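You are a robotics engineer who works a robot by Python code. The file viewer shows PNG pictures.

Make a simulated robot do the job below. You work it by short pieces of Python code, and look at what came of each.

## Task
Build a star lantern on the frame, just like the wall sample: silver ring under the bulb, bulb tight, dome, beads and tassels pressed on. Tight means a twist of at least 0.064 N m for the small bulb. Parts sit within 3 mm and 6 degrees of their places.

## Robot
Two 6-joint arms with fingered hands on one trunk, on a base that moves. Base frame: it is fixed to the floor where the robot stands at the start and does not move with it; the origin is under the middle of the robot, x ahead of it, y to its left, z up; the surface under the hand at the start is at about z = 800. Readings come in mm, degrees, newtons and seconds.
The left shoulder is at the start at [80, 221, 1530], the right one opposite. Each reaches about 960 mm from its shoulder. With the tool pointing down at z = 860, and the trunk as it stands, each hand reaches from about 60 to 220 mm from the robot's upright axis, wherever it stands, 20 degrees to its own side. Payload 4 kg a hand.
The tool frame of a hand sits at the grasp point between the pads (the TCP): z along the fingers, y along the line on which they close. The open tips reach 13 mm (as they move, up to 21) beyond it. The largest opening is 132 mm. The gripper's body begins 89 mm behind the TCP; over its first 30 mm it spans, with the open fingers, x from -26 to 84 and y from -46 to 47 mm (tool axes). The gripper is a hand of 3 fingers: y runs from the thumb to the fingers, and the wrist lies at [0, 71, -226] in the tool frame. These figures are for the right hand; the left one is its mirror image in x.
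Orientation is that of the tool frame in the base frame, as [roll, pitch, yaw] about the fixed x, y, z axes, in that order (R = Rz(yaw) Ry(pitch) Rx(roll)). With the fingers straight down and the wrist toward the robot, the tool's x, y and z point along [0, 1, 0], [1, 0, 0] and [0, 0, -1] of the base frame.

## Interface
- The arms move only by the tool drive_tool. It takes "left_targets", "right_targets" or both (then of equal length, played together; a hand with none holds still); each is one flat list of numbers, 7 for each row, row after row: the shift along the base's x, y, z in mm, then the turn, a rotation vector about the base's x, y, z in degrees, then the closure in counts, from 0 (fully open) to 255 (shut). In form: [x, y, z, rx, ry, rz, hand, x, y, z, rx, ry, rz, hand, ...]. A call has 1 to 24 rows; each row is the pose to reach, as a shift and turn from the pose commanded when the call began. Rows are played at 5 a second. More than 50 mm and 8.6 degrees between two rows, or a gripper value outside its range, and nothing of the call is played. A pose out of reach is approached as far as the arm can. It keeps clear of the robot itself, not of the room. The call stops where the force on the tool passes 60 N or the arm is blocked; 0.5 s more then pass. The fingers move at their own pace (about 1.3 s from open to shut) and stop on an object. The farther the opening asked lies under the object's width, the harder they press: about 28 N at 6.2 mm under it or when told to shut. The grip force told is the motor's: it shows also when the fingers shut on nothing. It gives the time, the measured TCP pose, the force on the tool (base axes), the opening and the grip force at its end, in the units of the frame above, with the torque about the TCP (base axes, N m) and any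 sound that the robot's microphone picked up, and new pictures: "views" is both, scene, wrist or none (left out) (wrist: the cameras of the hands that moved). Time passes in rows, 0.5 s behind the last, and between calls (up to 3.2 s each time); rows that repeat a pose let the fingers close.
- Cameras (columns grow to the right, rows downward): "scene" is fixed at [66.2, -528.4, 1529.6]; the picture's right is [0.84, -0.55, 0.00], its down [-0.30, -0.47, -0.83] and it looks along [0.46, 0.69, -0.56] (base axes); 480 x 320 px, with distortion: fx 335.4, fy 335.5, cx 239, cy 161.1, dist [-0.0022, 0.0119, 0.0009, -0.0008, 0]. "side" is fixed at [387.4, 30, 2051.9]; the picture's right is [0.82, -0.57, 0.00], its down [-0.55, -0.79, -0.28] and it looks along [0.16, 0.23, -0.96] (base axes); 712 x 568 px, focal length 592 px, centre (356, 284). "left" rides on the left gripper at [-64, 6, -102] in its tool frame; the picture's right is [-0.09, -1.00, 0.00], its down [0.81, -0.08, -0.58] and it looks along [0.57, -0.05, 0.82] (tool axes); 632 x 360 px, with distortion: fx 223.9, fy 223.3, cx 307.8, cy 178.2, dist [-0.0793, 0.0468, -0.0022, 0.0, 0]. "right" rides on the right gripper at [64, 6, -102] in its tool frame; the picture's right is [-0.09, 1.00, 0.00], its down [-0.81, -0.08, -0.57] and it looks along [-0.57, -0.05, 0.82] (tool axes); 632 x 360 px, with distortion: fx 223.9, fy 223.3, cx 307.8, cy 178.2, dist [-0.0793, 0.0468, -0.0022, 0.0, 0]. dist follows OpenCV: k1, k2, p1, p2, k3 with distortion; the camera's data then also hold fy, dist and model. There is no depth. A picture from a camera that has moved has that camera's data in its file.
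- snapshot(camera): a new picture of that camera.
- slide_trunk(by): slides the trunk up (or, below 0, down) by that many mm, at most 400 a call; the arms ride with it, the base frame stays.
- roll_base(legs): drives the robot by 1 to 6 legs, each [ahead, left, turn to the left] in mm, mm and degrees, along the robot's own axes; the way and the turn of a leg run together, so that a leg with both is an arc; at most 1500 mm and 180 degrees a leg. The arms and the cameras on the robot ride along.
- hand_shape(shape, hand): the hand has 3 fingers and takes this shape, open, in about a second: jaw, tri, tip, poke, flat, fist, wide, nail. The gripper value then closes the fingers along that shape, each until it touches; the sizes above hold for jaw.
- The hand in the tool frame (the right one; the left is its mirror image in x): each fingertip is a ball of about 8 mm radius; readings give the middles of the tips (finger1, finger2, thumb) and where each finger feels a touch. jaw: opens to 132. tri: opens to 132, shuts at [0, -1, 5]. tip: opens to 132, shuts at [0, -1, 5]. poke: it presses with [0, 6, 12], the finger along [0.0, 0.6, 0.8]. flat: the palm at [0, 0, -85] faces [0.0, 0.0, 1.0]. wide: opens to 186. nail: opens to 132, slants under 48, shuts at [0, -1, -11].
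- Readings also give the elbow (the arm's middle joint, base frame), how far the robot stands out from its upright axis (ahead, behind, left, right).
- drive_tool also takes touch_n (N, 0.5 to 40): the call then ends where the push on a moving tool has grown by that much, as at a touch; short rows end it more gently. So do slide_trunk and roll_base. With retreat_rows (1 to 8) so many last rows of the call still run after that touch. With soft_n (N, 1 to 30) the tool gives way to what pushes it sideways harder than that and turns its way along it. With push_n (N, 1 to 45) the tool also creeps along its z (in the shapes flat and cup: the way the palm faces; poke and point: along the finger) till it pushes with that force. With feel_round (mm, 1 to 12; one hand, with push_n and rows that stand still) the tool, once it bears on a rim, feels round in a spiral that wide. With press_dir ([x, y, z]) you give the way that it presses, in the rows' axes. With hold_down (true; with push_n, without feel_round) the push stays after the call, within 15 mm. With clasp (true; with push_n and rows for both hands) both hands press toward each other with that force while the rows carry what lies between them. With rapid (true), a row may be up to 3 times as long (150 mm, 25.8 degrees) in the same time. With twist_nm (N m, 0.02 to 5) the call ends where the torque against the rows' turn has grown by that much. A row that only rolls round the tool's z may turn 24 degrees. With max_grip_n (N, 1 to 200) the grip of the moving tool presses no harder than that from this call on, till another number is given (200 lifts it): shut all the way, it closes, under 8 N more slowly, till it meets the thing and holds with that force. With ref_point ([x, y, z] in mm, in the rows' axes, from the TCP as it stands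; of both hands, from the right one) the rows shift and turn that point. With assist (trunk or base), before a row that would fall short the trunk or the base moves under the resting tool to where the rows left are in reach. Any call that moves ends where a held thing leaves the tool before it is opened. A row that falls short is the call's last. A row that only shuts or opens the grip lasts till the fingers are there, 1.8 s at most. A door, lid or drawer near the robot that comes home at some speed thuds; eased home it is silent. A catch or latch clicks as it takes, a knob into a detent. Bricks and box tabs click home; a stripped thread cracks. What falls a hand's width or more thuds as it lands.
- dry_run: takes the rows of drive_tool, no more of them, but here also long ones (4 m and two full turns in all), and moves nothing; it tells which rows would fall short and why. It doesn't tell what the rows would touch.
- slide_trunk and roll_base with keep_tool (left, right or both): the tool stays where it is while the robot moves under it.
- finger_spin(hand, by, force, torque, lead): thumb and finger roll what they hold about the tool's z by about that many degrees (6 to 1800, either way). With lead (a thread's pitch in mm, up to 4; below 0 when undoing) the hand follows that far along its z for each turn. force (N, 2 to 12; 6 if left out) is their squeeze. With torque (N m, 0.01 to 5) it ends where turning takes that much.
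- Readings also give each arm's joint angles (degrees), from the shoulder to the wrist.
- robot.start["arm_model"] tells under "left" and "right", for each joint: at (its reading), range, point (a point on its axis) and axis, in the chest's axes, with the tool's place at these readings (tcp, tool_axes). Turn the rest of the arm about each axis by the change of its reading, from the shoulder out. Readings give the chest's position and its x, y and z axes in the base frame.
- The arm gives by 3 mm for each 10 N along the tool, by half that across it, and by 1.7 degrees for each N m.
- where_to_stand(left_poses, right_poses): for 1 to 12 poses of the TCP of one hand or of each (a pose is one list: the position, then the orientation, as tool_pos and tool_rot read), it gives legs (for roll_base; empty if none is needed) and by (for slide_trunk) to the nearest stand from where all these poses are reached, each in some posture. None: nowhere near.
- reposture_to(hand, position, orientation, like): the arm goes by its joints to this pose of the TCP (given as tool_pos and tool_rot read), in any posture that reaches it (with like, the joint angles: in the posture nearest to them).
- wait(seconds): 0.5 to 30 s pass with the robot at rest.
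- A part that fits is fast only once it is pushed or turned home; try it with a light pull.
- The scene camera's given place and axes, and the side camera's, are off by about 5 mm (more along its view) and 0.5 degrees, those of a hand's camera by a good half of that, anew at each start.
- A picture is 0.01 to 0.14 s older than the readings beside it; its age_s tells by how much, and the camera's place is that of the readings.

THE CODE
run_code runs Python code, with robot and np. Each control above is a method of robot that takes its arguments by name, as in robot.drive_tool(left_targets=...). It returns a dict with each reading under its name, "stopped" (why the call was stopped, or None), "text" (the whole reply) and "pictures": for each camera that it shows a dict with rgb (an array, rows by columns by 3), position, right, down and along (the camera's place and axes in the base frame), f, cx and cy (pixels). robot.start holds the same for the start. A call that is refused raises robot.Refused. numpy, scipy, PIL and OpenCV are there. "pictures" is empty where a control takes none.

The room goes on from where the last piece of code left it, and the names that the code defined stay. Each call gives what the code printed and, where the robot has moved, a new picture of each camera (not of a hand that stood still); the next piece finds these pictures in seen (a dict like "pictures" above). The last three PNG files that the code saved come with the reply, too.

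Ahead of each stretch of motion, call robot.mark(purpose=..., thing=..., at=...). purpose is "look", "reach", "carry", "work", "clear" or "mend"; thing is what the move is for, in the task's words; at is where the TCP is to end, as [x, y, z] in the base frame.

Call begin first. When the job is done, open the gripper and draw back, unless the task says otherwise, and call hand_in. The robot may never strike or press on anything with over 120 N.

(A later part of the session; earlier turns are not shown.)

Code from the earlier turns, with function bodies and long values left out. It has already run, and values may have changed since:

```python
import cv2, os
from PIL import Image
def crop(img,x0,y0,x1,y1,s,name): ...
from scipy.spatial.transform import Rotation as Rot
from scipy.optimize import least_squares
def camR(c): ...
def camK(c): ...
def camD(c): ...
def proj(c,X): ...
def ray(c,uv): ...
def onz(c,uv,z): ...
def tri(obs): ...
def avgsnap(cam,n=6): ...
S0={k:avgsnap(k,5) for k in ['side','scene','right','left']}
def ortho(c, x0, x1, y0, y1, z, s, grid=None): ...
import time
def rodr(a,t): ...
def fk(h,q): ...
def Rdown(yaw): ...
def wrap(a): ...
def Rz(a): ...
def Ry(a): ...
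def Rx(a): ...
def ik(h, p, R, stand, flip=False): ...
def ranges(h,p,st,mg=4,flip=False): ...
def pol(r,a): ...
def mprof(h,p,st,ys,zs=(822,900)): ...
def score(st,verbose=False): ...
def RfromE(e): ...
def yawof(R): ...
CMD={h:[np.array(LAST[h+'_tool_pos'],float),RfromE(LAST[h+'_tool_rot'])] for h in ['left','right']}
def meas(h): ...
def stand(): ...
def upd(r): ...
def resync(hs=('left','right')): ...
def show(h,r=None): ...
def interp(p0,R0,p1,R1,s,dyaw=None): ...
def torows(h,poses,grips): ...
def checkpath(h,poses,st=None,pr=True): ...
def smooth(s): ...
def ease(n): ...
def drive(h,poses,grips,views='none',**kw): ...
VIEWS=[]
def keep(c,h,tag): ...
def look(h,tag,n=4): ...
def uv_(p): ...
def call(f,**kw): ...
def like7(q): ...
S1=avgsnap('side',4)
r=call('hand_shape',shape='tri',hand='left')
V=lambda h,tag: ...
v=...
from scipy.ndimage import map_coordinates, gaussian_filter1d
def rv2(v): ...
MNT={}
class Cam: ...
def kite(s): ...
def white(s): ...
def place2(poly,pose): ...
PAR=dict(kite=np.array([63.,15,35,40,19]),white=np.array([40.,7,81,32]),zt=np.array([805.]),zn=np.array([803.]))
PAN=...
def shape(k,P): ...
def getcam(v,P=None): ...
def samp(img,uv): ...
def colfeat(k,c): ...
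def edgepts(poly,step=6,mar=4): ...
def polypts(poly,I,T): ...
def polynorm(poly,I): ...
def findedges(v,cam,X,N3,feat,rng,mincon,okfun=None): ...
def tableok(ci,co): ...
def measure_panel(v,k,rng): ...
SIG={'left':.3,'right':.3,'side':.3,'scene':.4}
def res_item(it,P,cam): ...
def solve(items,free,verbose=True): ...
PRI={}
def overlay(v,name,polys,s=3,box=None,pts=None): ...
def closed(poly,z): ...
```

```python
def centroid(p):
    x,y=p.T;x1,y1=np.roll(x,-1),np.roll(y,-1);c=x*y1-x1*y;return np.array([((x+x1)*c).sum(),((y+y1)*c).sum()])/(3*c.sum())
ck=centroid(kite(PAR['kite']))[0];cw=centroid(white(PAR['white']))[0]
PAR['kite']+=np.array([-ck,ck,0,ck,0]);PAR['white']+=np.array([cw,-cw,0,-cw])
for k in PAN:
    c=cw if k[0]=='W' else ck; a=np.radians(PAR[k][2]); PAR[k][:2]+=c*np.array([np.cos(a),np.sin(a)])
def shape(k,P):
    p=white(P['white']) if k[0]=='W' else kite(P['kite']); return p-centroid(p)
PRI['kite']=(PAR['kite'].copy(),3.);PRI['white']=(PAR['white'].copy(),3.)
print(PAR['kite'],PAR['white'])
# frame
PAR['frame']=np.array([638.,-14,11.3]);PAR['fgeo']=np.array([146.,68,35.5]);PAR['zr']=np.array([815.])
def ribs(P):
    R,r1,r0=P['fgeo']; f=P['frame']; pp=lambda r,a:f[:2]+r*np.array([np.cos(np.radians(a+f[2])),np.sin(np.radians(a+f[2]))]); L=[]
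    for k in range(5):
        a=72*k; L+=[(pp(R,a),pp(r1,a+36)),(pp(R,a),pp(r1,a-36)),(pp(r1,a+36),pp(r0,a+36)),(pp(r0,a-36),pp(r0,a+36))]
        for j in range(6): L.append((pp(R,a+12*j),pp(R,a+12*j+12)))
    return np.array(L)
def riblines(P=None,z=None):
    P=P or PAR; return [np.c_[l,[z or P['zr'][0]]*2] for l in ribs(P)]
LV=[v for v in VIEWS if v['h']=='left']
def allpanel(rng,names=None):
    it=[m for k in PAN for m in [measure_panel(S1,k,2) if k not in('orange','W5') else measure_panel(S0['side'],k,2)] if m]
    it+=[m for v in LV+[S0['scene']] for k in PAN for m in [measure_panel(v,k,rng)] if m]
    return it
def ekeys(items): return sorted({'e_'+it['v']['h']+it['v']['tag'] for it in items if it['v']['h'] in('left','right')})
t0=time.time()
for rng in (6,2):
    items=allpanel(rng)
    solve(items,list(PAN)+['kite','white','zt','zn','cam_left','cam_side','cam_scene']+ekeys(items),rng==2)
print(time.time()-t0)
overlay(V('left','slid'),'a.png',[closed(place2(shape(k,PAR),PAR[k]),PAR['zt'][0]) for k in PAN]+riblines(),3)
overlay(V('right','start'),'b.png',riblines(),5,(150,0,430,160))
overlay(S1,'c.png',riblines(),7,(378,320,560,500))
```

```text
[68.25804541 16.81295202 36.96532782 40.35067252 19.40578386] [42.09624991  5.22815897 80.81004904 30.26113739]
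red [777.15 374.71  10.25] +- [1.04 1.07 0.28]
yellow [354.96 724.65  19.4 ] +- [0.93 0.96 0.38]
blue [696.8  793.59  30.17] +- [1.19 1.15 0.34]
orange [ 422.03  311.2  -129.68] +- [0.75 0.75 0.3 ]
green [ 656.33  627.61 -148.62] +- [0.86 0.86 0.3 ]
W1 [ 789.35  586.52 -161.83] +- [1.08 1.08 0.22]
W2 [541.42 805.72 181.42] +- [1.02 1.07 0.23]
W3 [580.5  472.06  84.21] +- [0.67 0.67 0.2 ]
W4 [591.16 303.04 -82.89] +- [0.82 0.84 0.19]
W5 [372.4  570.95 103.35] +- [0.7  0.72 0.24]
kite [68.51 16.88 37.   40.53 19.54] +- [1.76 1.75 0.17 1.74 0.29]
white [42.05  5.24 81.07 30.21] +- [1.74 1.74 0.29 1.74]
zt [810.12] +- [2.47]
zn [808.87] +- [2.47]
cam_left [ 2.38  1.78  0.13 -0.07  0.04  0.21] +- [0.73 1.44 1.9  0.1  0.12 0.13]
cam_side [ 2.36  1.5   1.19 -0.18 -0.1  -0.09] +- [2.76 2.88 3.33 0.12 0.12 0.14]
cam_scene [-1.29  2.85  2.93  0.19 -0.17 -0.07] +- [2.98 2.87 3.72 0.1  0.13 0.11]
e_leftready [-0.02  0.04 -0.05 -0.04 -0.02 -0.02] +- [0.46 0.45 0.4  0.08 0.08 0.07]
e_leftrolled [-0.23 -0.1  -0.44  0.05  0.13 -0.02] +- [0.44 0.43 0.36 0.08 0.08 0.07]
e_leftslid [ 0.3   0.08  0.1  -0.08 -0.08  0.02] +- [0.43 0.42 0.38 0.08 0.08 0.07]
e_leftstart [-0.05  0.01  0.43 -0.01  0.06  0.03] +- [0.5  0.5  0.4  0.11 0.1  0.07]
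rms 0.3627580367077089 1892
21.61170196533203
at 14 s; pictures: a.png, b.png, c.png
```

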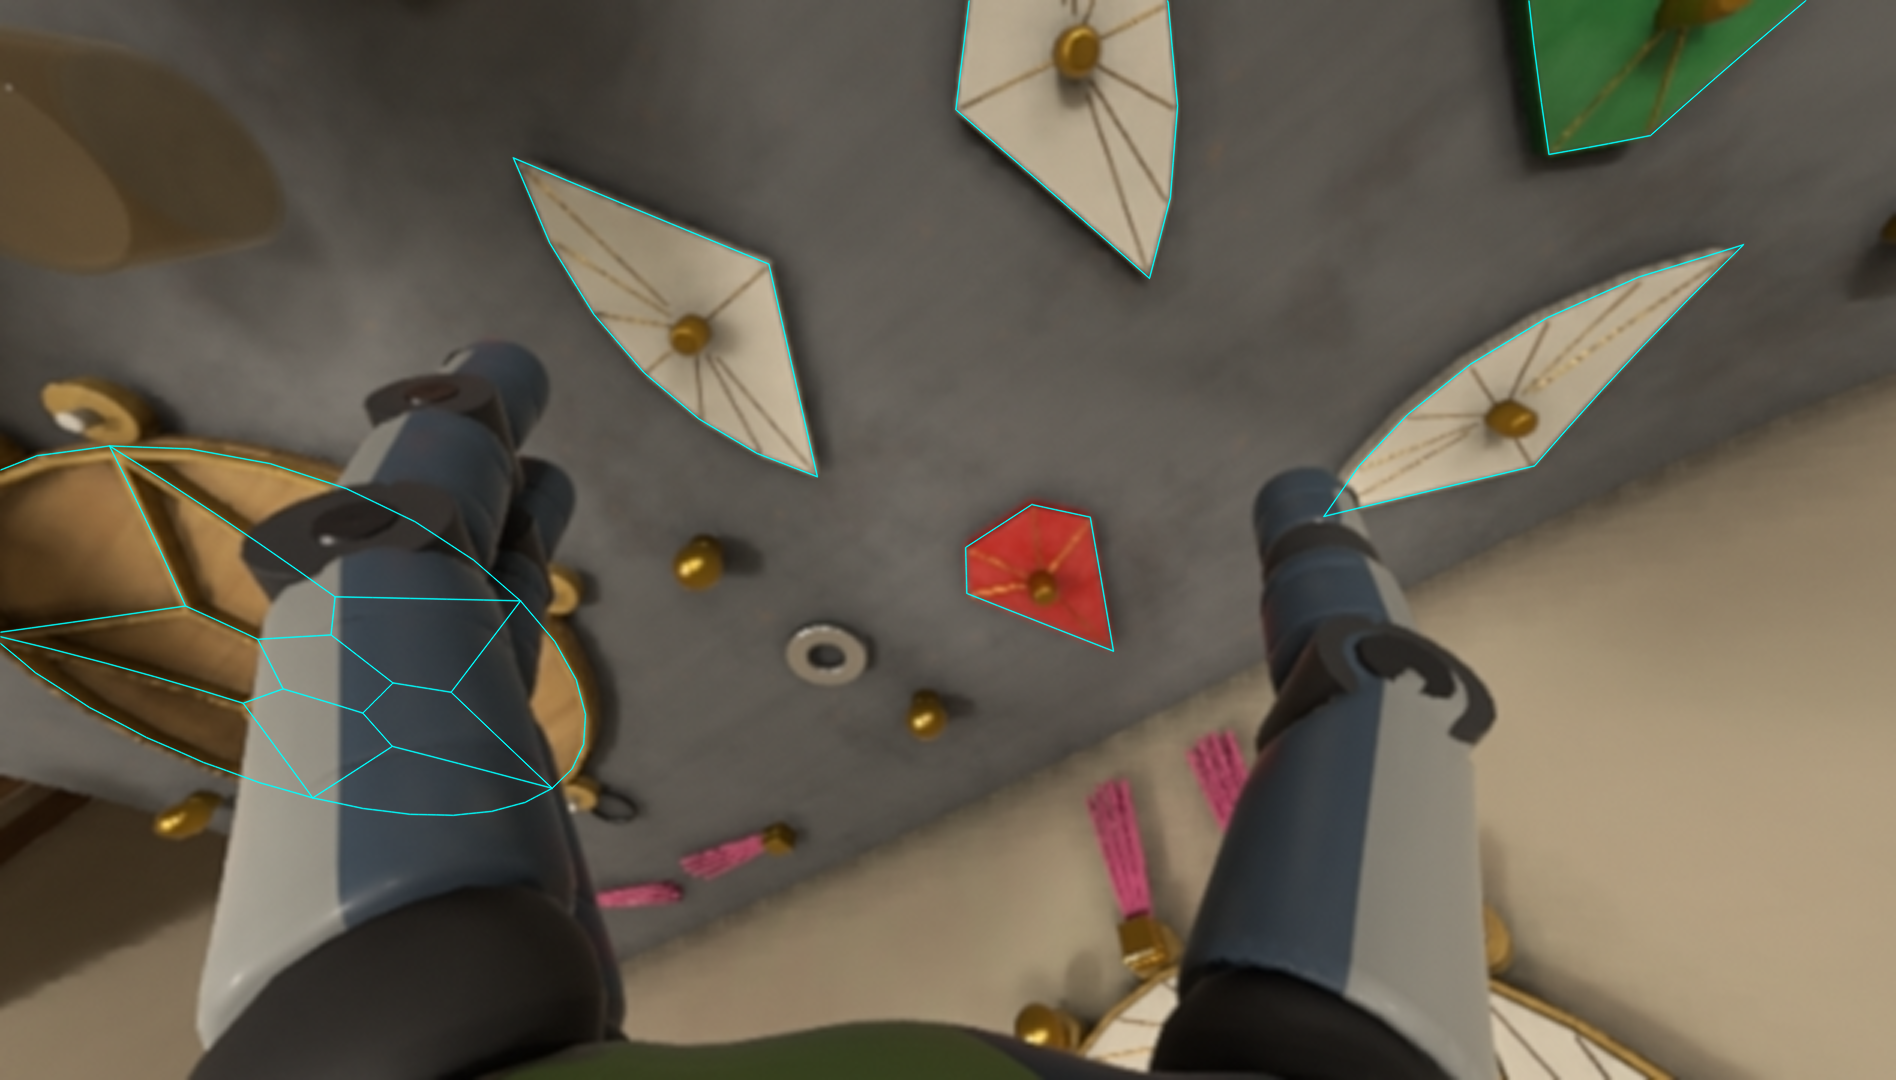

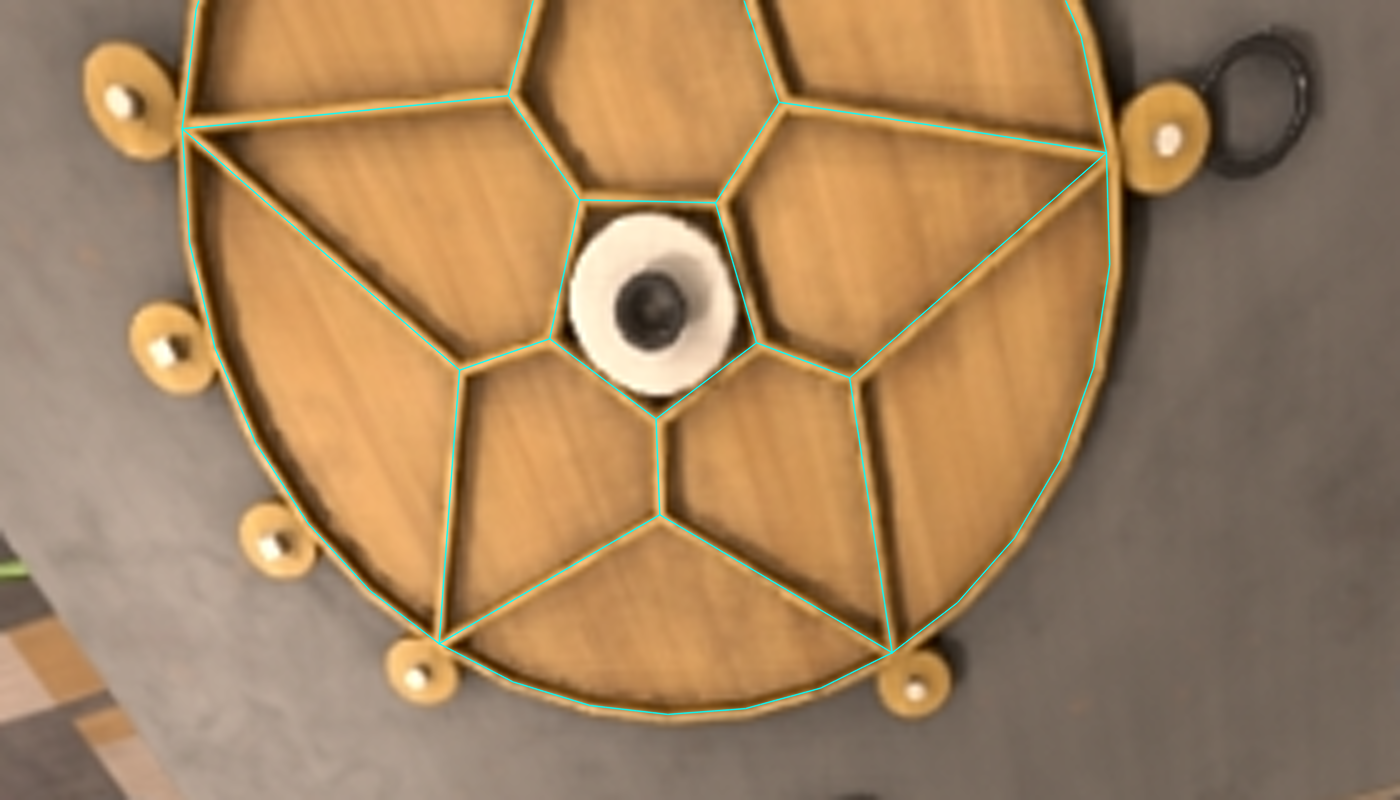

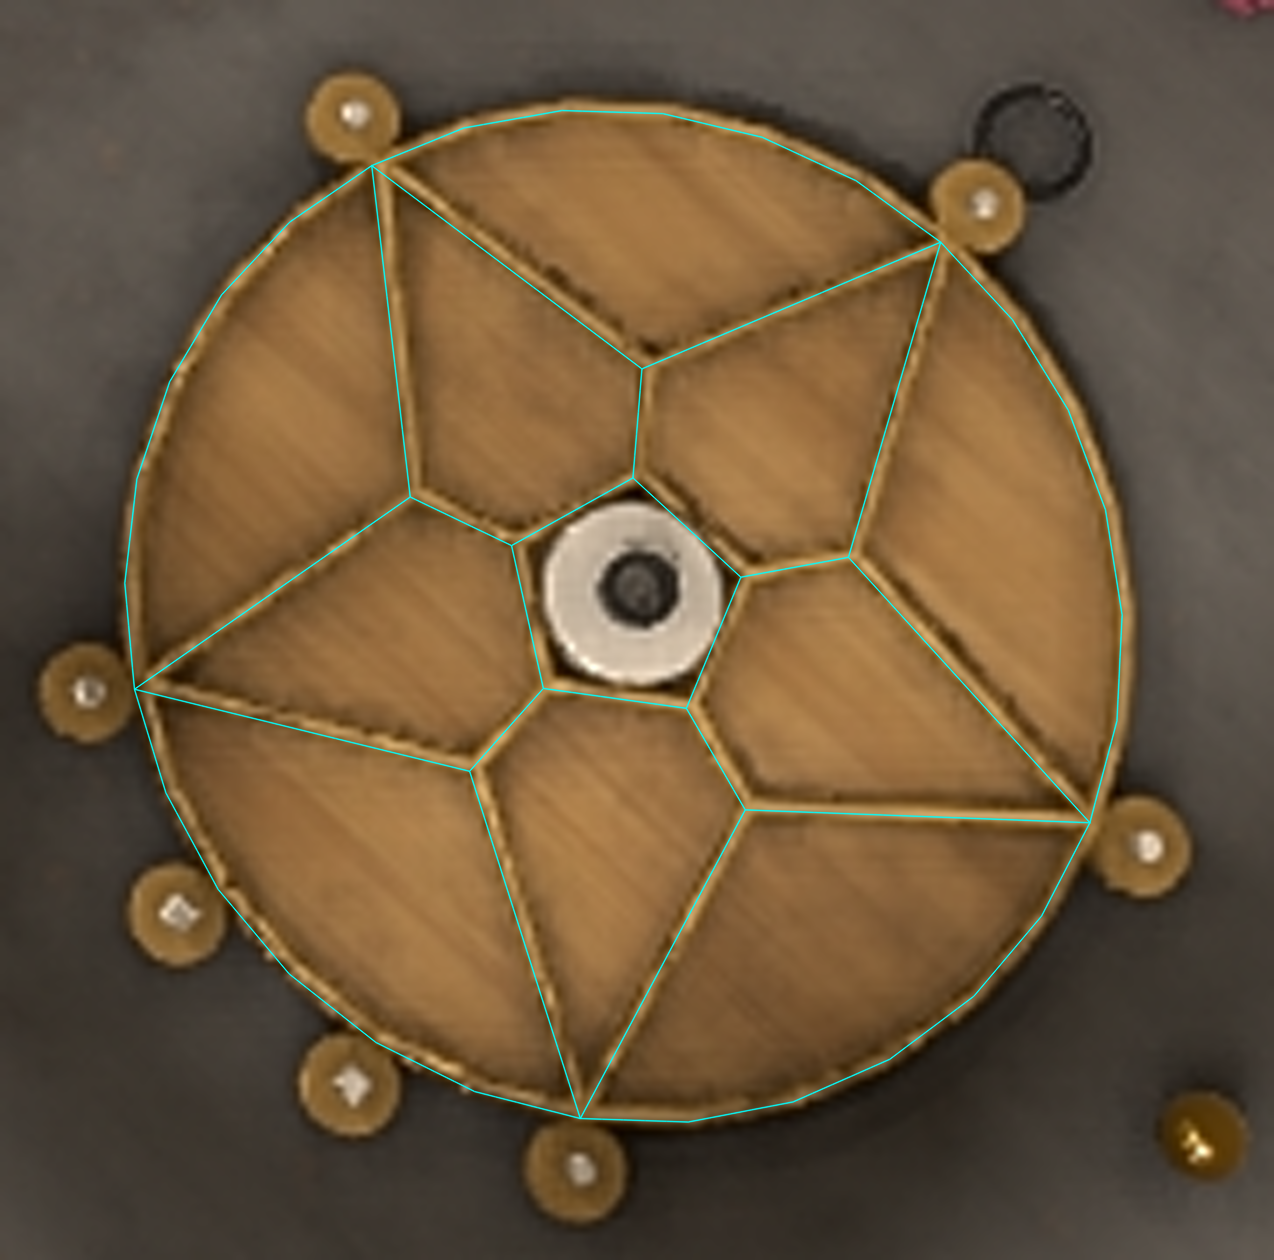

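```python
def woodok(c): return (c[...,0]>c[...,2]*1.35)&(c[...,0]>=c[...,1])
def res_rib(it,P,cam):
    L=ribs(P); X=np.c_[L[it['I'],0]*(1-it['T'][:,None])+L[it['I'],1]*it['T'][:,None],np.full(len(it['I']),P['zr'][0])]
    return ((cam.proj(X)-it['uv'])*it['n']).sum(1)/it['sig']
def measure_ribs(v,rng=2,maxang=30,which=None):
    cam=getcam(v); img=v['rgb'].astype(float); H,W=img.shape[:2]; L=ribs(PAR); out=[]
    for i,l in enumerate(L):
        if which is not None and i not in which: continue
        Ln=np.linalg.norm(l[1]-l[0]); d=(l[1]-l[0])/Ln; N=np.array([d[1],-d[0],0])
        for t in np.linspace(8/Ln,1-(14 if i%10<2 else 8)/Ln,max(2,int(Ln/9))) if i%10>=2 else np.linspace(.25,.9,7):
            X=np.r_[l[0]*(1-t)+l[1]*t,PAR['zr'][0]]; w=cam.p-X
            if (X-cam.p)@cam.R[2]<20 or abs(np.degrees(np.arctan2(w@N,w[2])))>maxang: continue
            u=cam.proj(X)[0]
            if not(6<u[0]<W-7 and 6<u[1]<H-7): continue
            tg_=cam.proj(X+np.r_[d,0])[0]-u; tg_/=np.linalg.norm(tg_); n=np.array([tg_[1],-tg_[0]]); sc=abs((cam.proj(X+N)[0]-u)@n)
            hw=max(1.,1.7*sc); ts=np.arange(-rng-3*hw,rng+3*hw+.01,.25)
            pr=np.mean([samp(img,u+ts[:,None]*n+o*tg_) for o in(-1.5,-.5,.5,1.5)],0); f=pr[:,0]+pr[:,1]
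            g=-gaussian_filter1d(f,hw*4*.8,order=2); g[np.abs(ts)>rng]=-1e9; j=int(g.argmax())
            if g[j-1]<-1e8 or g[j+1]<-1e8: continue
            k2=int(hw*8); 
            if not woodok(pr[j]) or not(woodok(pr[max(0,j-k2)]) or woodok(pr[min(len(ts)-1,j+k2)])): continue
            if f[j]-.5*(f[max(0,j-k2)]+f[min(len(ts)-1,j+k2)])<20: continue
            dj=.5*(g[j-1]-g[j+1])/(g[j-1]-2*g[j]+g[j+1]-1e-12)
            out.append((i,t,*(u+(ts[j]+dj*.25)*n),*n,max(.7,1.0*sc)))
    if len(out)<6: return None
    o=np.array(out); return dict(v=v,type='rib',k='rib',fn=res_rib,I=o[:,0].astype(int),T=o[:,1],uv=o[:,2:4],n=o[:,4:6],sig=o[:,6])
# circles (horizontal) and spheres
def res_circ(it,P,cam):
    c,r=it['geo'](P); X=c+r*np.c_[np.cos(it['A']),np.sin(it['A']),np.zeros(len(it['A']))]
    return ((cam.proj(X)-it['uv'])*it['n']).sum(1)/it['sig']
def measure_circ(v,k,geo,feat,rng,mincon,ok=None,far=False,n=24,sig=.6,inward=False):
    cam=getcam(v); c,r=geo(PAR); A=np.linspace(0,2*np.pi,n,endpoint=False); N=np.c_[np.cos(A),np.sin(A),np.zeros(n)]; X=c+r*N
    if far:
        w=cam.p-X; m=(np.degrees(np.arctan2((w*N).sum(1),w[:,2]))*(-1 if inward else 1))<far; A=A[m];N=N[m];X=X[m]
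    if len(A)<4: return None
    e=findedges(v,cam,X,-N if inward else N,feat,rng,mincon,ok)
    if len(e)<5: return None
    return dict(v=v,type='circ',k=k,fn=res_circ,geo=geo,A=A[e[:,0].astype(int)],uv=e[:,1:3],n=e[:,3:5],sig=sig)
def sphpts(cam,c,r,A):
    w=c-cam.p; D=np.linalg.norm(w); w=w/D; a=np.cross(w,[.3,.2,1.]); a/=np.linalg.norm(a); b=np.cross(w,a)
    N=np.cos(A)[:,None]*a+np.sin(A)[:,None]*b; return c-w*r*r/D+N*r*np.sqrt(1-r*r/D/D),N
def res_sph(it,P,cam):
    c,r=it['geo'](P); X,N=sphpts(cam,c,r,it['A']); return ((cam.proj(X)-it['uv'])*it['n']).sum(1)/it['sig']
def gold(c): return c[...,0]-c[...,2]
def measure_sph(v,k,geo,rng,feat=gold,mincon=22,ok=tableok,skipdown=.55,n=24,sig=.7):
    cam=getcam(v); c,r=geo(PAR); A=np.linspace(0,2*np.pi,n,endpoint=False); X,N=sphpts(cam,c,r,A); img=v['rgb'].astype(float); H,W=img.shape[:2]
    if (c-cam.p)@cam.R[2]<20: return None
    u=cam.proj(X); nn=cam.proj(X+N*.3)-u; T=cam.proj(sphpts(cam,c,r,A+.01)[0])-u; T/=np.linalg.norm(T,axis=1)[:,None]; n_=np.c_[T[:,1],-T[:,0]]; n_*=np.sign((n_*nn).sum(1))[:,None]
    ts=np.arange(-rng-3,rng+3.01,.25); out=[]
    for i in range(n):
        if N[i,2]<-skipdown*max(np.abs(N[:,2]).max(),.45) or not(4<u[i,0]<W-5 and 4<u[i,1]<H-5): continue
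        pr=samp(img,u[i]+ts[:,None]*n_[i]); f=feat(pr); g=-gaussian_filter1d(f,2.5,order=1); g[:12]=0;g[-12:]=0; j=int(g.argmax())
        if j<=12 or j>=len(ts)-13 or f[j-10]-f[j+10]<mincon or (ok and not ok(pr[j-10],pr[j+10])): continue
        dj=.5*(g[j-1]-g[j+1])/(g[j-1]-2*g[j]+g[j+1]-1e-12); out.append((A[i],*(u[i]+(ts[j]+dj*.25)*n_[i]),*n_[i]))
    if len(out)<6: return None
    o=np.array(out); return dict(v=v,type='sph',k=k,fn=res_sph,geo=geo,A=o[:,0],uv=o[:,1:3],n=o[:,3:5],sig=sig)
BE=dict(b1=(290,634),b2=(778,706),b3=(832,268),b4=(681,227),b5=(682,-219))
for k in BE: PAR[k]=np.array(BE[k],float)
PAR['bead']=np.array([826.,12.]);PAR['disc']=np.array([822.,26.]);PAR['lug']=np.array([161.,818.,13.5])
def beadgeo(k): return lambda P:(np.r_[P[k],P['bead'][0]],P['bead'][1])
def discgeo(P): return np.r_[P['frame'][:2],P['disc'][0]],P['disc'][1]
LUGA=[0,72,144,-144,-72,168,-168]
def fpol(r,a,P=None):
    f=(P or PAR)['frame']; return f[:2]+r*np.array([np.cos(np.radians(a+f[2])),np.sin(np.radians(a+f[2]))])
def luggeo(a): return lambda P:(np.r_[fpol(P['lug'][0],a,P),P['lug'][1]],P['lug'][2])
RV=[v for v in VIEWS if v['h']=='right']
def frameitems(views,rng):
    it=[]
    for v in views:
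        it.append(measure_ribs(v,rng)); it.append(measure_circ(v,'disc',discgeo,lambda c:c[...,2],rng,50,far=8))
        for a in LUGA[:5]: it.append(measure_circ(v,'lug',luggeo(a),gold,rng,25,tableok,far=8,n=16))
    return [i for i in it if i]
def beaditems(views,rng,ks=BE): return [m for v in views for k in ks for m in [measure_sph(v,k,beadgeo(k),rng)] if m]
PAR['frame'][:2]=[639.5,-17];PAR['zr'][:]=819
it=frameitems([S1],2)+beaditems([S1],3); solve(it,['frame','fgeo']+list(BE),False)
allv=[S1,S0['scene']]+LV+RV
for rng in (3,2):
    items=allpanel(2)+frameitems(allv,rng)+beaditems(allv,rng)
    solve(items,list(PAN)+list(BE)+['kite','white','zt','zn','frame','fgeo','zr','disc','lug','bead','cam_left','cam_right','cam_side','cam_scene']+ekeys(items),rng==2)
print([(i['v']['h'],i['v']['tag'],i['k'],len(i['uv'])) for i in items if i['type']!='panel'])
```

```text
red [778.02 375.03  10.32] +- [0.62 0.59 0.25]
yellow [354.62 724.97  19.48] +- [0.81 0.82 0.36]
blue [696.97 794.63  30.27] +- [0.84 0.9  0.31]
orange [ 422.47  310.88 -129.59] +- [0.54 0.55 0.28]
green [ 656.67  628.22 -148.52] +- [0.67 0.68 0.26]
W1 [ 790.07  587.17 -161.88] +- [0.71 0.72 0.18]
W2 [541.26 806.48 181.51] +- [0.77 0.9  0.19]
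W3 [580.86 472.28  84.3 ] +- [0.57 0.55 0.16]
W4 [591.79 302.99 -82.82] +- [0.52 0.51 0.14]
W5 [372.32 571.02 103.48] +- [0.66 0.66 0.2 ]
b1 [286.37 639.21] +- [0.82 0.8 ]
b2 [785.14 714.32] +- [0.87 0.86]
b3 [837.47 273.05] +- [0.69 0.65]
b4 [683.81 230.54] +- [0.57 0.58]
b5 [ 682.35 -227.18] +- [0.76 0.72]
kite [68.65 16.9  37.08 40.66 19.6 ] +- [1.75 1.75 0.15 1.74 0.29]
white [42.14  5.23 81.23 30.3 ] +- [1.74 1.74 0.24 1.74]
zt [809.66] +- [1.75]
zn [808.59] +- [1.75]
frame [641.29 -14.95  11.1 ] +- [0.6  0.58 0.08]
fgeo [145.82  67.85  36.39] +- [0.18 0.19 0.22]
zr [817.09] +- [1.75]
disc [822.45  25.78] +- [1.81 0.15]
lug [161.73 811.9   13.77] +- [0.29 1.79 0.15]
bead [816.78  10.56] +- [1.76 0.1 ]
cam_left [ 2.32  2.24  0.2  -0.08 -0.02  0.27] +- [0.59 1.16 1.43 0.09 0.08 0.08]
cam_right [ 1.01 -0.04  1.26 -0.07 -0.27  0.02] +- [0.94 1.35 1.5  0.15 0.1  0.1 ]
cam_side [ 3.65  0.66 -1.19 -0.15 -0.08  0.  ] +- [2.28 2.16 1.92 0.09 0.1  0.07]
cam_scene [ 0.22  0.5   0.54  0.27 -0.14  0.04] +- [1.88 1.99 1.69 0.07 0.08 0.07]
e_leftready [-0.05 -0.17  0.08 -0.05 -0.01 -0.01] +- [0.41 0.39 0.37 0.07 0.08 0.06]
e_leftrolled [-0.18 -0.01 -0.46  0.07  0.12 -0.02] +- [0.42 0.38 0.33 0.07 0.08 0.06]
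e_leftslid [ 0.36  0.19 -0.05 -0.05 -0.07  0.01] +- [0.39 0.38 0.33 0.07 0.08 0.06]
e_leftstart [-0.03  0.02  0.47  0.01  0.03  0.05] +- [0.5  0.5  0.37 0.11 0.1  0.07]
e_rightready [-0.01 -0.04  0.14  0.06 -0.    0.  ] +- [0.47 0.47 0.48 0.08 0.09 0.09]
e_rightrolled [ 0.02  0.12  0.09  0.02 -0.01 -0.03] +- [0.47 0.46 0.47 0.08 0.09 0.08]
e_rightslid [-0.06  0.05 -0.01  0.01  0.01  0.03] +- [0.48 0.47 0.48 0.1  0.1  0.1 ]
e_rightstart [-0.07 -0.12 -0.26  0.    0.07  0.02] +- [0.49 0.49 0.47 0.1  0.1  0.09]
rms 0.3434969537864851 3098
[('side', 's1', 'rib', 189), ('side', 's1', 'disc', 19), ('side', 's1', 'lug', 11), ('side', 's1', 'lug', 9), ('side', 's1', 'lug', 11), ('side', 's1', 'lug', 9), ('side', 's1', 'lug', 10), ('scene', 'c0', 'rib', 68), ('scene', 'c0', 'disc', 7), ('scene', 'c0', 'lug', 8), ('scene', 'c0', 'lug', 8), ('scene', 'c0', 'lug', 5), ('scene', 'c0', 'lug', 7), ('left', 'ready', 'rib', 24), ('left', 'ready', 'disc', 6), ('left', 'ready', 'lug', 7), ('left', 'ready', 'lug', 7), ('left', 'rolled', 'rib', 43), ('left', 'rolled', 'lug', 7), ('left', 'rolled', 'lug', 7), ('left', 'slid', 'rib', 12), ('right', 'start', 'rib', 153), ('right', 'start', 'disc', 24), ('right', 'start', 'lug', 11), ('right', 'start', 'lug', 9), ('right', 'start', 'lug', 10), ('right', 'ready', 'rib', 29), ('right', 'ready', 'disc', 11), ('right', 'rolled', 'rib', 47), ('right', 'rolled', 'disc', 7), ('right', 'rolled', 'lug', 8), ('right', 'slid', 'rib', 12), ('side', 's1', 'b1', 17), ('side', 's1', 'b2', 16), ('side', 's1', 'b3', 17), ('side', 's1', 'b4', 21), ('side', 's1', 'b5', 19), ('scene', 'c0', 'b1', 17), ('scene', 'c0', 'b2', 16), ('scene', 'c0', 'b3', 16), ('scene', 'c0', 'b4', 16), ('scene', 'c0', 'b5', 17), ('left', 'start', 'b1', 16), ('left', 'start', 'b2', 16), ('left',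 'ready', 'b2', 17), ('left', 'ready', 'b3', 17), ('left', 'ready', 'b4', 16), ('left', 'rolled', 'b2', 16), ('left', 'rolled', 'b3', 16), ('left', 'rolled', 'b4', 16), ('left', 'slid', 'b3', 16), ('left', 'slid', 'b4', 14), ('left', 'slid', 'b5', 10), ('right', 'start', 'b5', 16), ('right', 'ready', 'b5', 16), ('right', 'rolled', 'b5', 15)]
at 14 s; pictures: none, as the robot has not moved
```

```python
def cellpoly(kind):
    R,r1,r0=PAR['fgeo']; pp=lambda r,a:r*np.array([np.cos(np.radians(a)),np.sin(np.radians(a))])
    if kind=='k': return np.array([pp(R,0),pp(r1,36),pp(r0,36),pp(r0,-36),pp(r1,-36)])
    return np.array([pp(r1,0)]+[pp(R,a) for a in range(-36,37,12)])
SEAT={}
def seats():
  for kind,k in(('k','red'),('w','W1')):
    c=cellpoly(kind); p=shape(k,PAR); I=np.arange(len(c)); N=polynorm(c,I); mid=polypts(p,I,np.full(len(I),.5)); L=np.linalg.norm(np.roll(p,-1,0)-p,axis=1)
    gap=((c-mid)*N).sum(1); A=np.c_[N[:,0],np.ones(len(I))]; w=np.sqrt(L)[:,None]; s=np.linalg.lstsq(A*w,gap*w[:,0],rcond=None)[0]; SEAT[kind]=s[0]
    print(kind,'radius',s[0],'inset',s[1],'gaps',np.round(gap-N[:,0]*s[0],2),'cell centroid',centroid(c))
seats()
def circ3(c,r,n=24): a=np.linspace(0,2*np.pi,n+1); return np.array(c)+r*np.c_[np.cos(a),np.sin(a),0*a]
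def knoblines(xy,z0,z1,r=7): return [circ3([*xy[:2],z0],r),circ3([*xy[:2],z1],r)]
def tipl(v,r=8):
    cam=getcam(v); R=camR(v); tR=MNT[v['h']][1].T@R; tR=tR.T; tp=v['position']-tR@MNT[v['h']][0]
    return [sphpts(cam,tp+tR@np.array(t),r,np.linspace(0,2*np.pi,25))[0] for t in v['tips']]
zt=PAR['zt'][0]
ims=[]
for v,k in [(V('left','slid'),'W3'),(V('left','slid'),'W4'),(V('left','slid'),'red'),(V('left','slid'),'W1'),(V('left','rolled'),'green'),(V('left','ready'),'blue'),(S0['scene'],'W4'),(S0['scene'],'orange')]:
    u=np.round(getcam(v).proj([*PAR[k][:2],zt+8])[0]).astype(int); u=np.maximum(u,16)
    ims.append(overlay(v,None,knoblines(PAR[k],zt,zt+16),12,(u[0]-16,u[1]-16,u[0]+16,u[1]+16)))
Image.fromarray(np.vstack([np.hstack(ims[:4]),np.hstack(ims[4:])])).save('a.png')
v=V('left','rolled'); a=overlay(v,None,tipl(v),8,(130,100,210,200)); b=overlay(v,None,tipl(v),8,(400,120,480,220)); Image.fromarray(np.hstack([a,b])).save('b.png')
v=V('right','slid'); a=overlay(v,None,tipl(v),8,(130,120,210,220)); b=overlay(v,None,tipl(v),8,(400,100,480,200)); Image.fromarray(np.hstack([a,b])).save('c.png')
```

```text
k radius 72.02848431646066 inset 2.265532670697358 gaps [2.24 2.53 1.99 2.53 2.24] cell centroid [72.64265486  0.        ]
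w radius 112.92264082614746 inset 2.478090231321155 gaps [2.48 2.43 2.49 2.51 2.51 2.49 2.43 2.48] cell centroid [112.99251925   0.        ]
at 14 s; pictures: a.png, b.png, c.png
```

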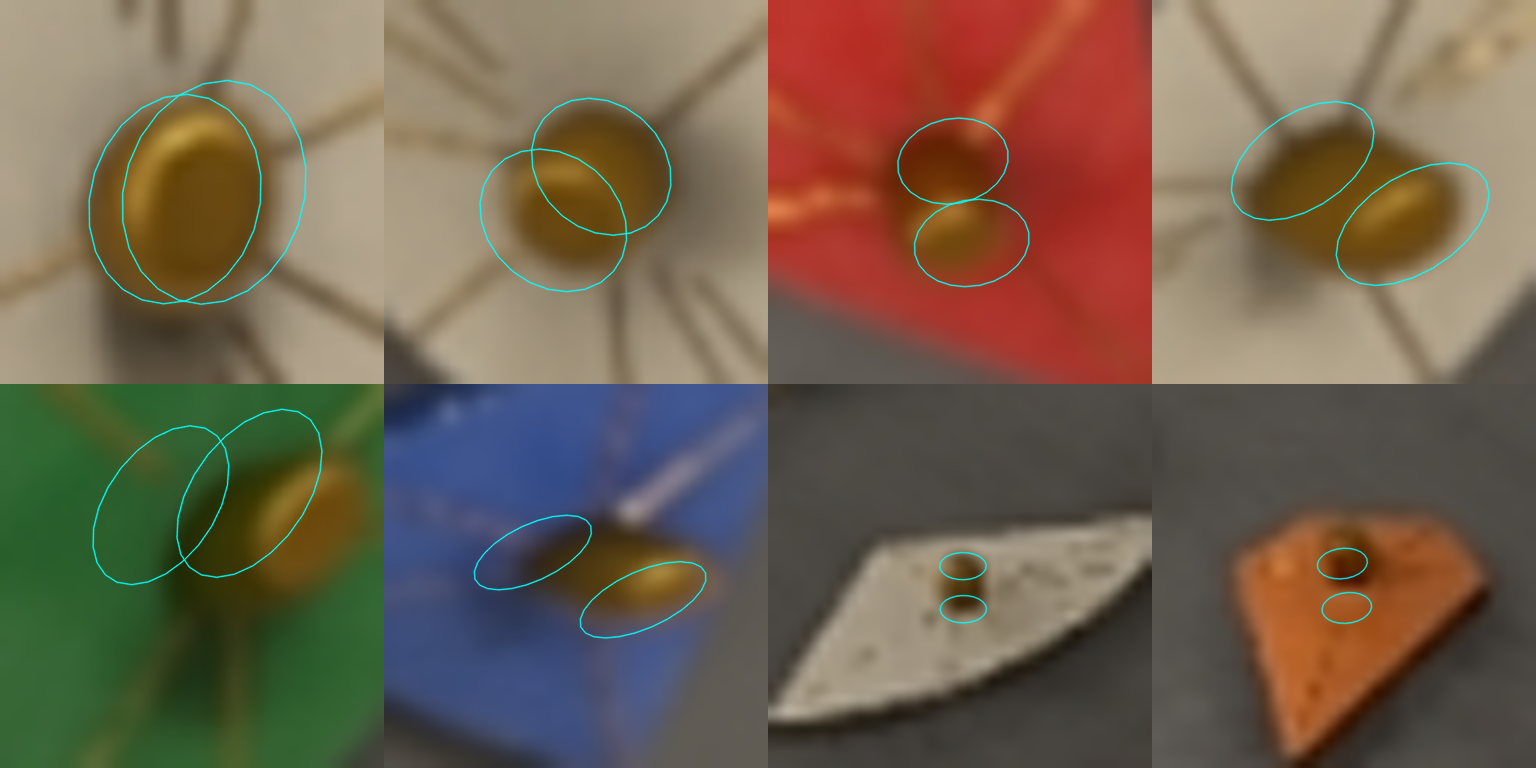

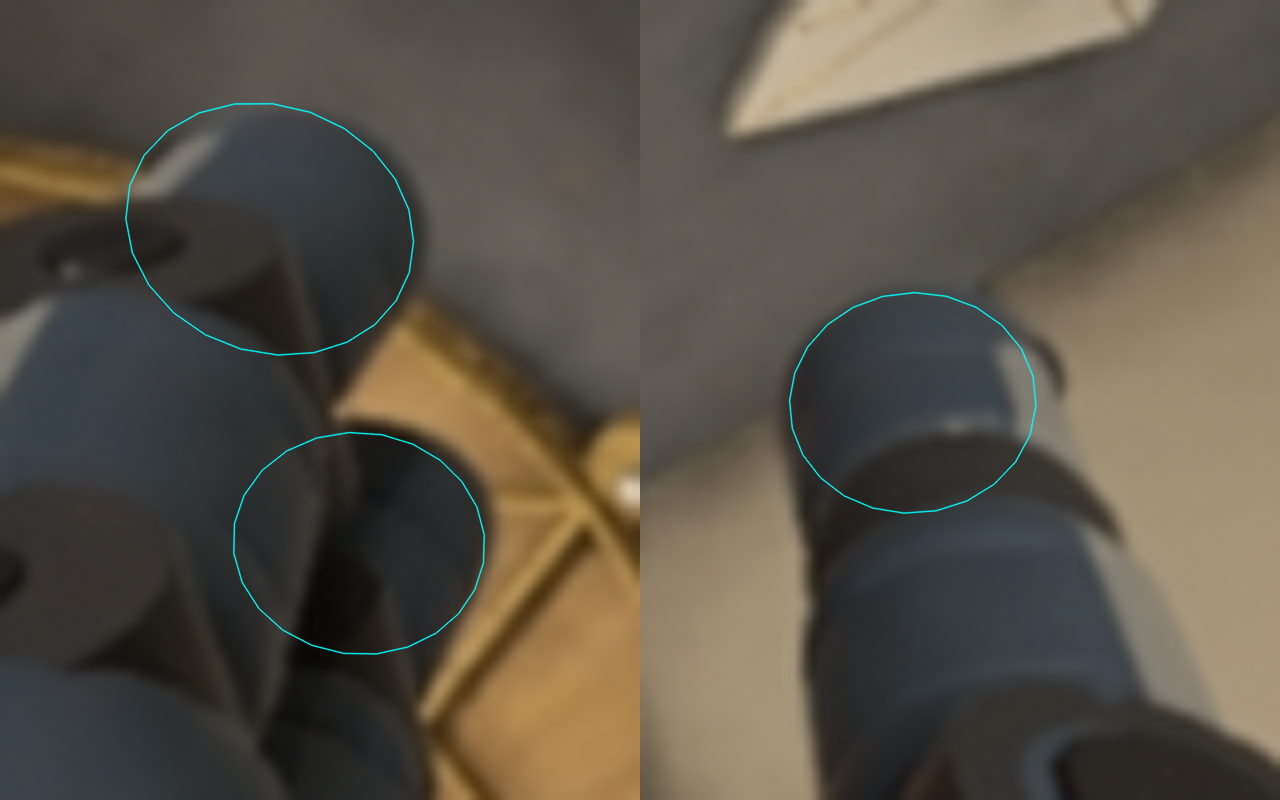

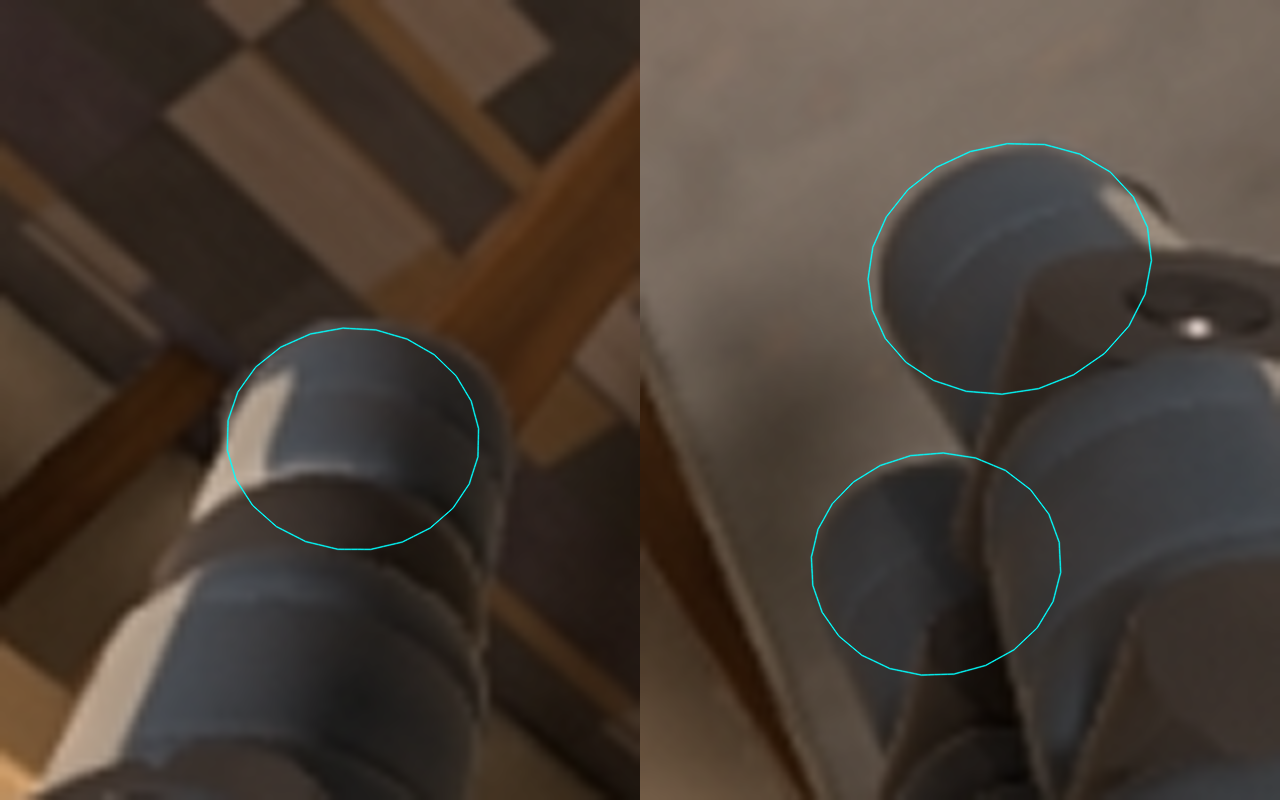

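```python
cS=getcam(S1).asdict();cC=getcam(S0['scene']).asdict()
def C(h,tag): return getcam(V(h,tag)).asdict()
X,e=tri([(cS,np.array([390+397/5-.5,30+540/5-.5])),(cC,np.array([240+349/7-.5,20+405/7-.5]))]);print('sample bulb',X,uv_(X),e)
X,e=tri([(cS,np.array([390+143/5-.5,30+168/5-.5])),(cC,np.array([240+170/7-.5,20+242/7-.5]))]);print('sample bead left',X,uv_(X),e)
X,e=tri([(cS,np.array([390+553/5-.5,30+818/5-.5])),(cC,np.array([240+492/7-.5,20+675/7-.5]))]);print('sample bead low right',X,uv_(X),e)
print('corners',uv_(onz(cS,[[279,40],[669,371],[86,203]],802)))
X,e=tri([(cS,np.array([130+436/4-.5,70+905/4-.5])),(cC,np.array([100+312/5-.5,100+342/5-.5])),(C('left','ready'),np.array([764/2-.5,37/2-.5]))]);print('bulb',X,e)
X,e=tri([(cS,np.array([130+1246/4-.5,70+810/4-.5])),(cC,np.array([100+915/5-.5,100+329/5-.5])),(C('left','slid'),np.array([160+579/5-.5,1094/5-.5]))]);print('ring',X,e)
X,e=tri([(cS,np.array([130+837/4-.5,70+1228/4-.5])),(cC,np.array([100+593/5-.5,100+482/5-.5]))]);print('dome top',X,e)
crop(S0['scene']['rgb'],145,155,245,225,12,'a.png')
crop(V('left','ready')['rgb'],190,0,420,150,6,'b.png')
```

```text
sample bulb [ 883.38531631  373.0050914  1089.96777449] [[ 934.73636278  213.94005557 1089.96777449]] [array([-0.1,  0. ]), array([ 0.05, -0.01])]
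sample bead left [ 877.14803929  527.47319994 1138.37717598] [[ 955.41694957  367.14453824 1138.37717598]] [array([ 0.41, -0.02]), array([-0.19,  0.02])]
sample bead low right [924.99756389 284.91227895 957.28684416] [[960.41927047 119.95967992 957.28684416]] [array([-0.3,  0. ]), array([ 0.16, -0.02])]
corners [[ 964.61371845  810.53681086  802.        ]
 [ 985.62518088 -380.35780524  802.        ]
 [ 348.60892479  795.35739609  802.        ]]
bulb [376.65063182 444.33521252 833.18292551] [array([0.07, 0.42]), array([ 0.08, -0.02]), array([ 0.7 , -0.11])]
ring [772.0309779  245.6874429  808.86322664] [array([-0.  , -0.24]), array([-0.1 ,  0.17]), array([-0.13,  0.32])]
dome top [454.72939413 178.59890369 853.44596714] [array([ 0.02, -0.  ]), array([-0.02,  0.  ])]
at 14 s; pictures: a.png, b.png
```

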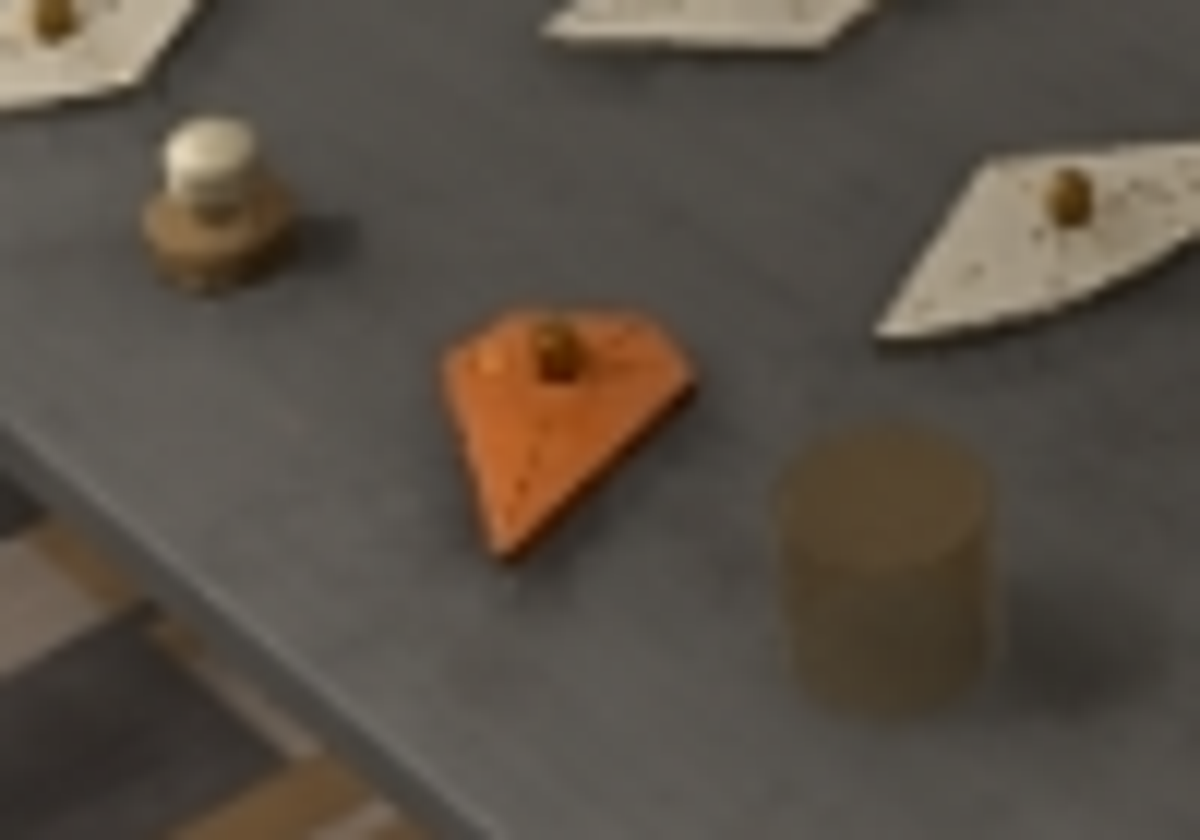

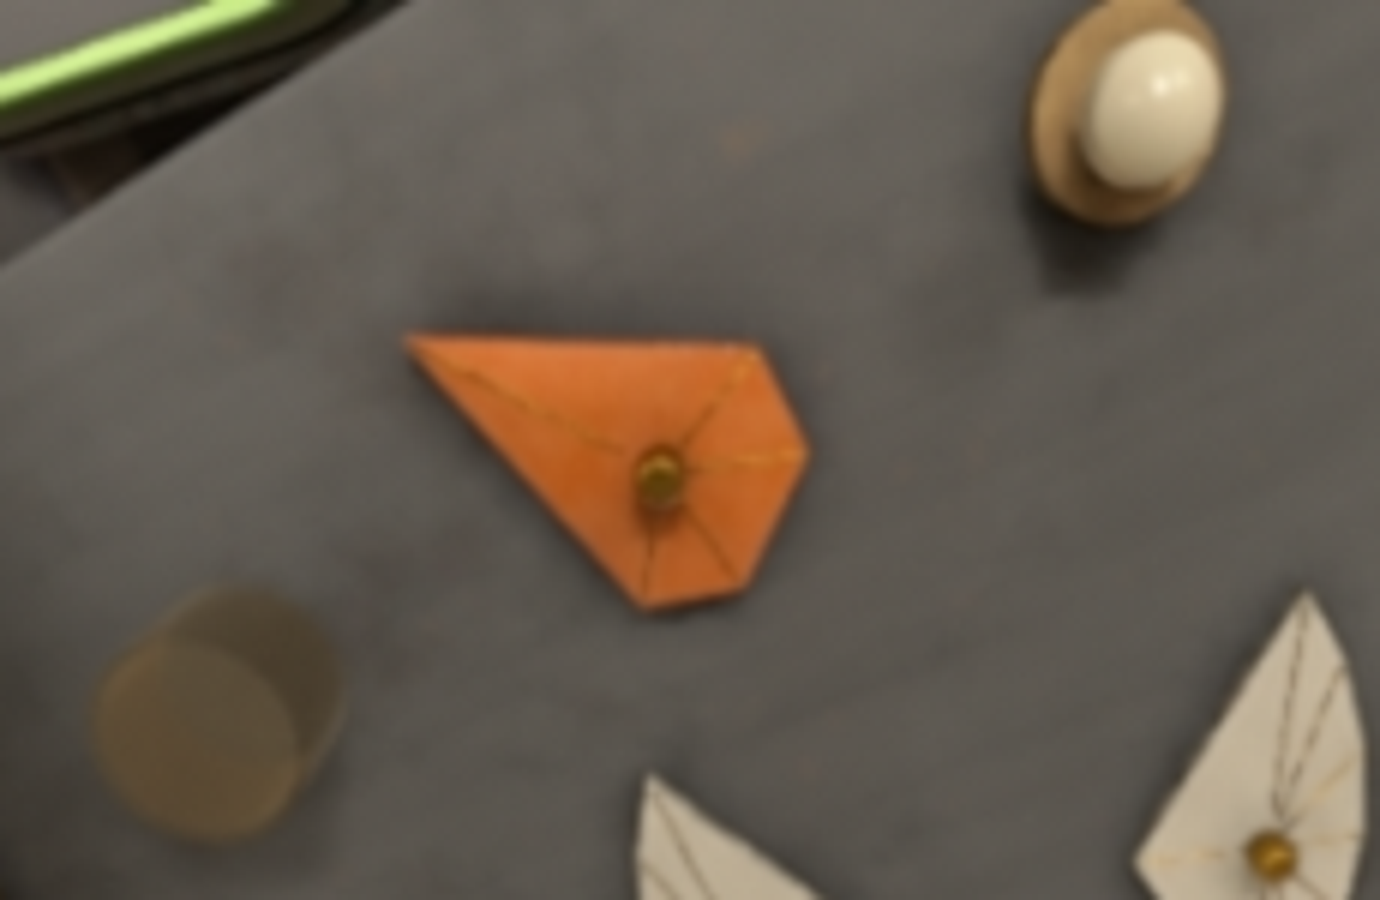

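```python
CELL=dict(red=0,yellow=-72,blue=-144,orange=144,green=72,W4=-108,W1=180,W2=108,W5=36,W3=-36)
KOFF={'k':-6.,'w':0.}
def kind(k): return 'w' if k[0]=='W' else 'k'
def seatpose(k,P=None): P=P or PAR; return np.r_[fpol(SEAT[kind(k)],CELL[k],P),P['frame'][2]+CELL[k]]
def knobxy(pose,k): a=np.radians(pose[2]); return pose[:2]+KOFF[kind(k)]*np.array([np.cos(a),np.sin(a)])
def bestyaw(k,st=None,pr=True):
    st=st or stand(); a=knobxy(PAR[k],k); sp=seatpose(k); b=knobxy(sp,k); d=float(wrap(sp[2]-PAR[k][2])); ys=np.arange(-180,180,2)
    m=np.minimum(mprof('left',a,st,ys,(826,890)),mprof('left',b,st,ys+d,(833,900)))
    if pr: print(k,'d',round(d),'best',ys[m.argmax()],'margin',round(m.max(),1),'ok range',(ys[m>3].min(),ys[m>3].max()) if (m>3).any() else None)
    return float(ys[m.argmax()]),d
for k in CELL: bestyaw(k)
def route(h,p1,yaw1,zsafe,via=None,vmax=42,R1=None,rad=45,slow0=True,slow1=True,p0=None,R0=None,dyaw=None):
    # up, across, down with rounded corners; the turn is spread over the way across
    p0=np.array(CMD[h][0] if p0 is None else p0,float); R0=CMD[h][1] if R0 is None else R0; p1=np.array(p1,float); R1=Rdown(yaw1) if R1 is None else R1
    W=[p0]
    if zsafe is not None and p0[2]<zsafe-3: W.append(np.r_[p0[:2],zsafe])
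    i0=len(W)-1
    for w in via or []: W.append(np.array(w,float))
    if zsafe is not None and p1[2]<zsafe-3: W.append(np.r_[p1[:2],zsafe])
    W.append(p1); W=np.array(W); D=[W[0]]
    for i in range(1,len(W)-1):
        a=W[i-1]-W[i]; b=W[i+1]-W[i]; la=np.linalg.norm(a); lb=np.linalg.norm(b)
        A=W[i]+a/la*min(rad*(1 if abs(a[2])>.9*la else 2),la*(.65 if i==1 else .5)); B=W[i]+b/lb*min(rad*(1 if abs(b[2])>.9*lb else 2),lb*(.8 if i==len(W)-2 else .5))
        D+=list(np.linspace(D[-1],A,30)[1:]); D+=[(1-t)**2*A+2*t*(1-t)*W[i]+t*t*B for t in np.linspace(0,1,30)[1:]]
    D+=list(np.linspace(D[-1],W[-1],40)[1:]); D=np.array(D)
    ds=np.linalg.norm(np.diff(D,axis=0),axis=1); S=np.r_[0,np.cumsum(ds)]; hs=np.r_[0,np.cumsum(np.linalg.norm(np.diff(D[:,:2],axis=0),axis=1))]
    fr=hs/hs[-1] if hs[-1]>15 else S/max(S[-1],1e-6)
    dy=float(wrap(yawof(R1)-yawof(R0))) if dyaw is None else dyaw
    ang=np.hypot(dy,np.degrees(Rot.from_matrix((Rz(dy)@R0).T@R1).magnitude()))
    vv=np.full(len(S),float(vmax))
    if slow0: vv=np.minimum(vv,9+.75*S)
    if slow1: vv=np.minimum(vv,7+.6*(S[-1]-S))
    cost=np.r_[0,np.cumsum(np.maximum(ds/vv[1:],np.diff(fr)*ang/7.5)+1e-9)]; n=max(1,int(np.ceil(cost[-1]))); out=[]
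    for c in np.linspace(0,cost[-1],n+1)[1:]:
        p=np.array([np.interp(c,cost,D[:,j]) for j in range(3)]); out.append((p,interp(p0,R0,p1,R1,np.interp(c,cost,fr),dy)[1]))
    return out
def dry(h,poses,g=0):
    r=robot.dry_run(**{h+'_targets':torows(h,poses,[g]*len(poses))}); t=r['text'].split('\n')[0]; print('dry:',t[:260]); return 'short' not in t or 'no row' in t.lower()
y,d=bestyaw('W4')
ps=route('left',[*knobxy(PAR['W4'],'W4'),862],y,None); print(len(ps)); checkpath('left',ps); dry('left',ps)
```

```text
red d 1 best -60 margin 25.4 ok range (np.int64(-80), np.int64(-14))
yellow d -80 best 16 margin 22.8 ok range (np.int64(-4), np.int64(44))
blue d -163 best 44 margin 18.5 ok range (np.int64(30), np.int64(62))
orange d -75 best -38 margin 11.3 ok range (np.int64(-54), np.int64(-26))
green d -128 best 20 margin 15.1 ok range (np.int64(8), np.int64(40))
W4 d -14 best -70 margin 23.9 ok range (np.int64(-94), np.int64(-40))
W1 d -7 best -54 margin 9.5 ok range (np.int64(-58), np.int64(-42))
W2 d -62 best -8 margin 21.1 ok range (np.int64(-22), np.int64(22))
W5 d -56 best 20 margin 12.8 ok range (np.int64(-22), np.int64(40))
W3 d -109 best -4 margin 15.3 ok range (np.int64(-14), np.int64(14))
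W4 d -14 best -70 margin 23.9 ok range (np.int64(-94), np.int64(-40))
7
margins [17, 20, 22, 24, 26, 27, 28]
dry: every row is in reach
at 14 s; pictures: scene, side
```

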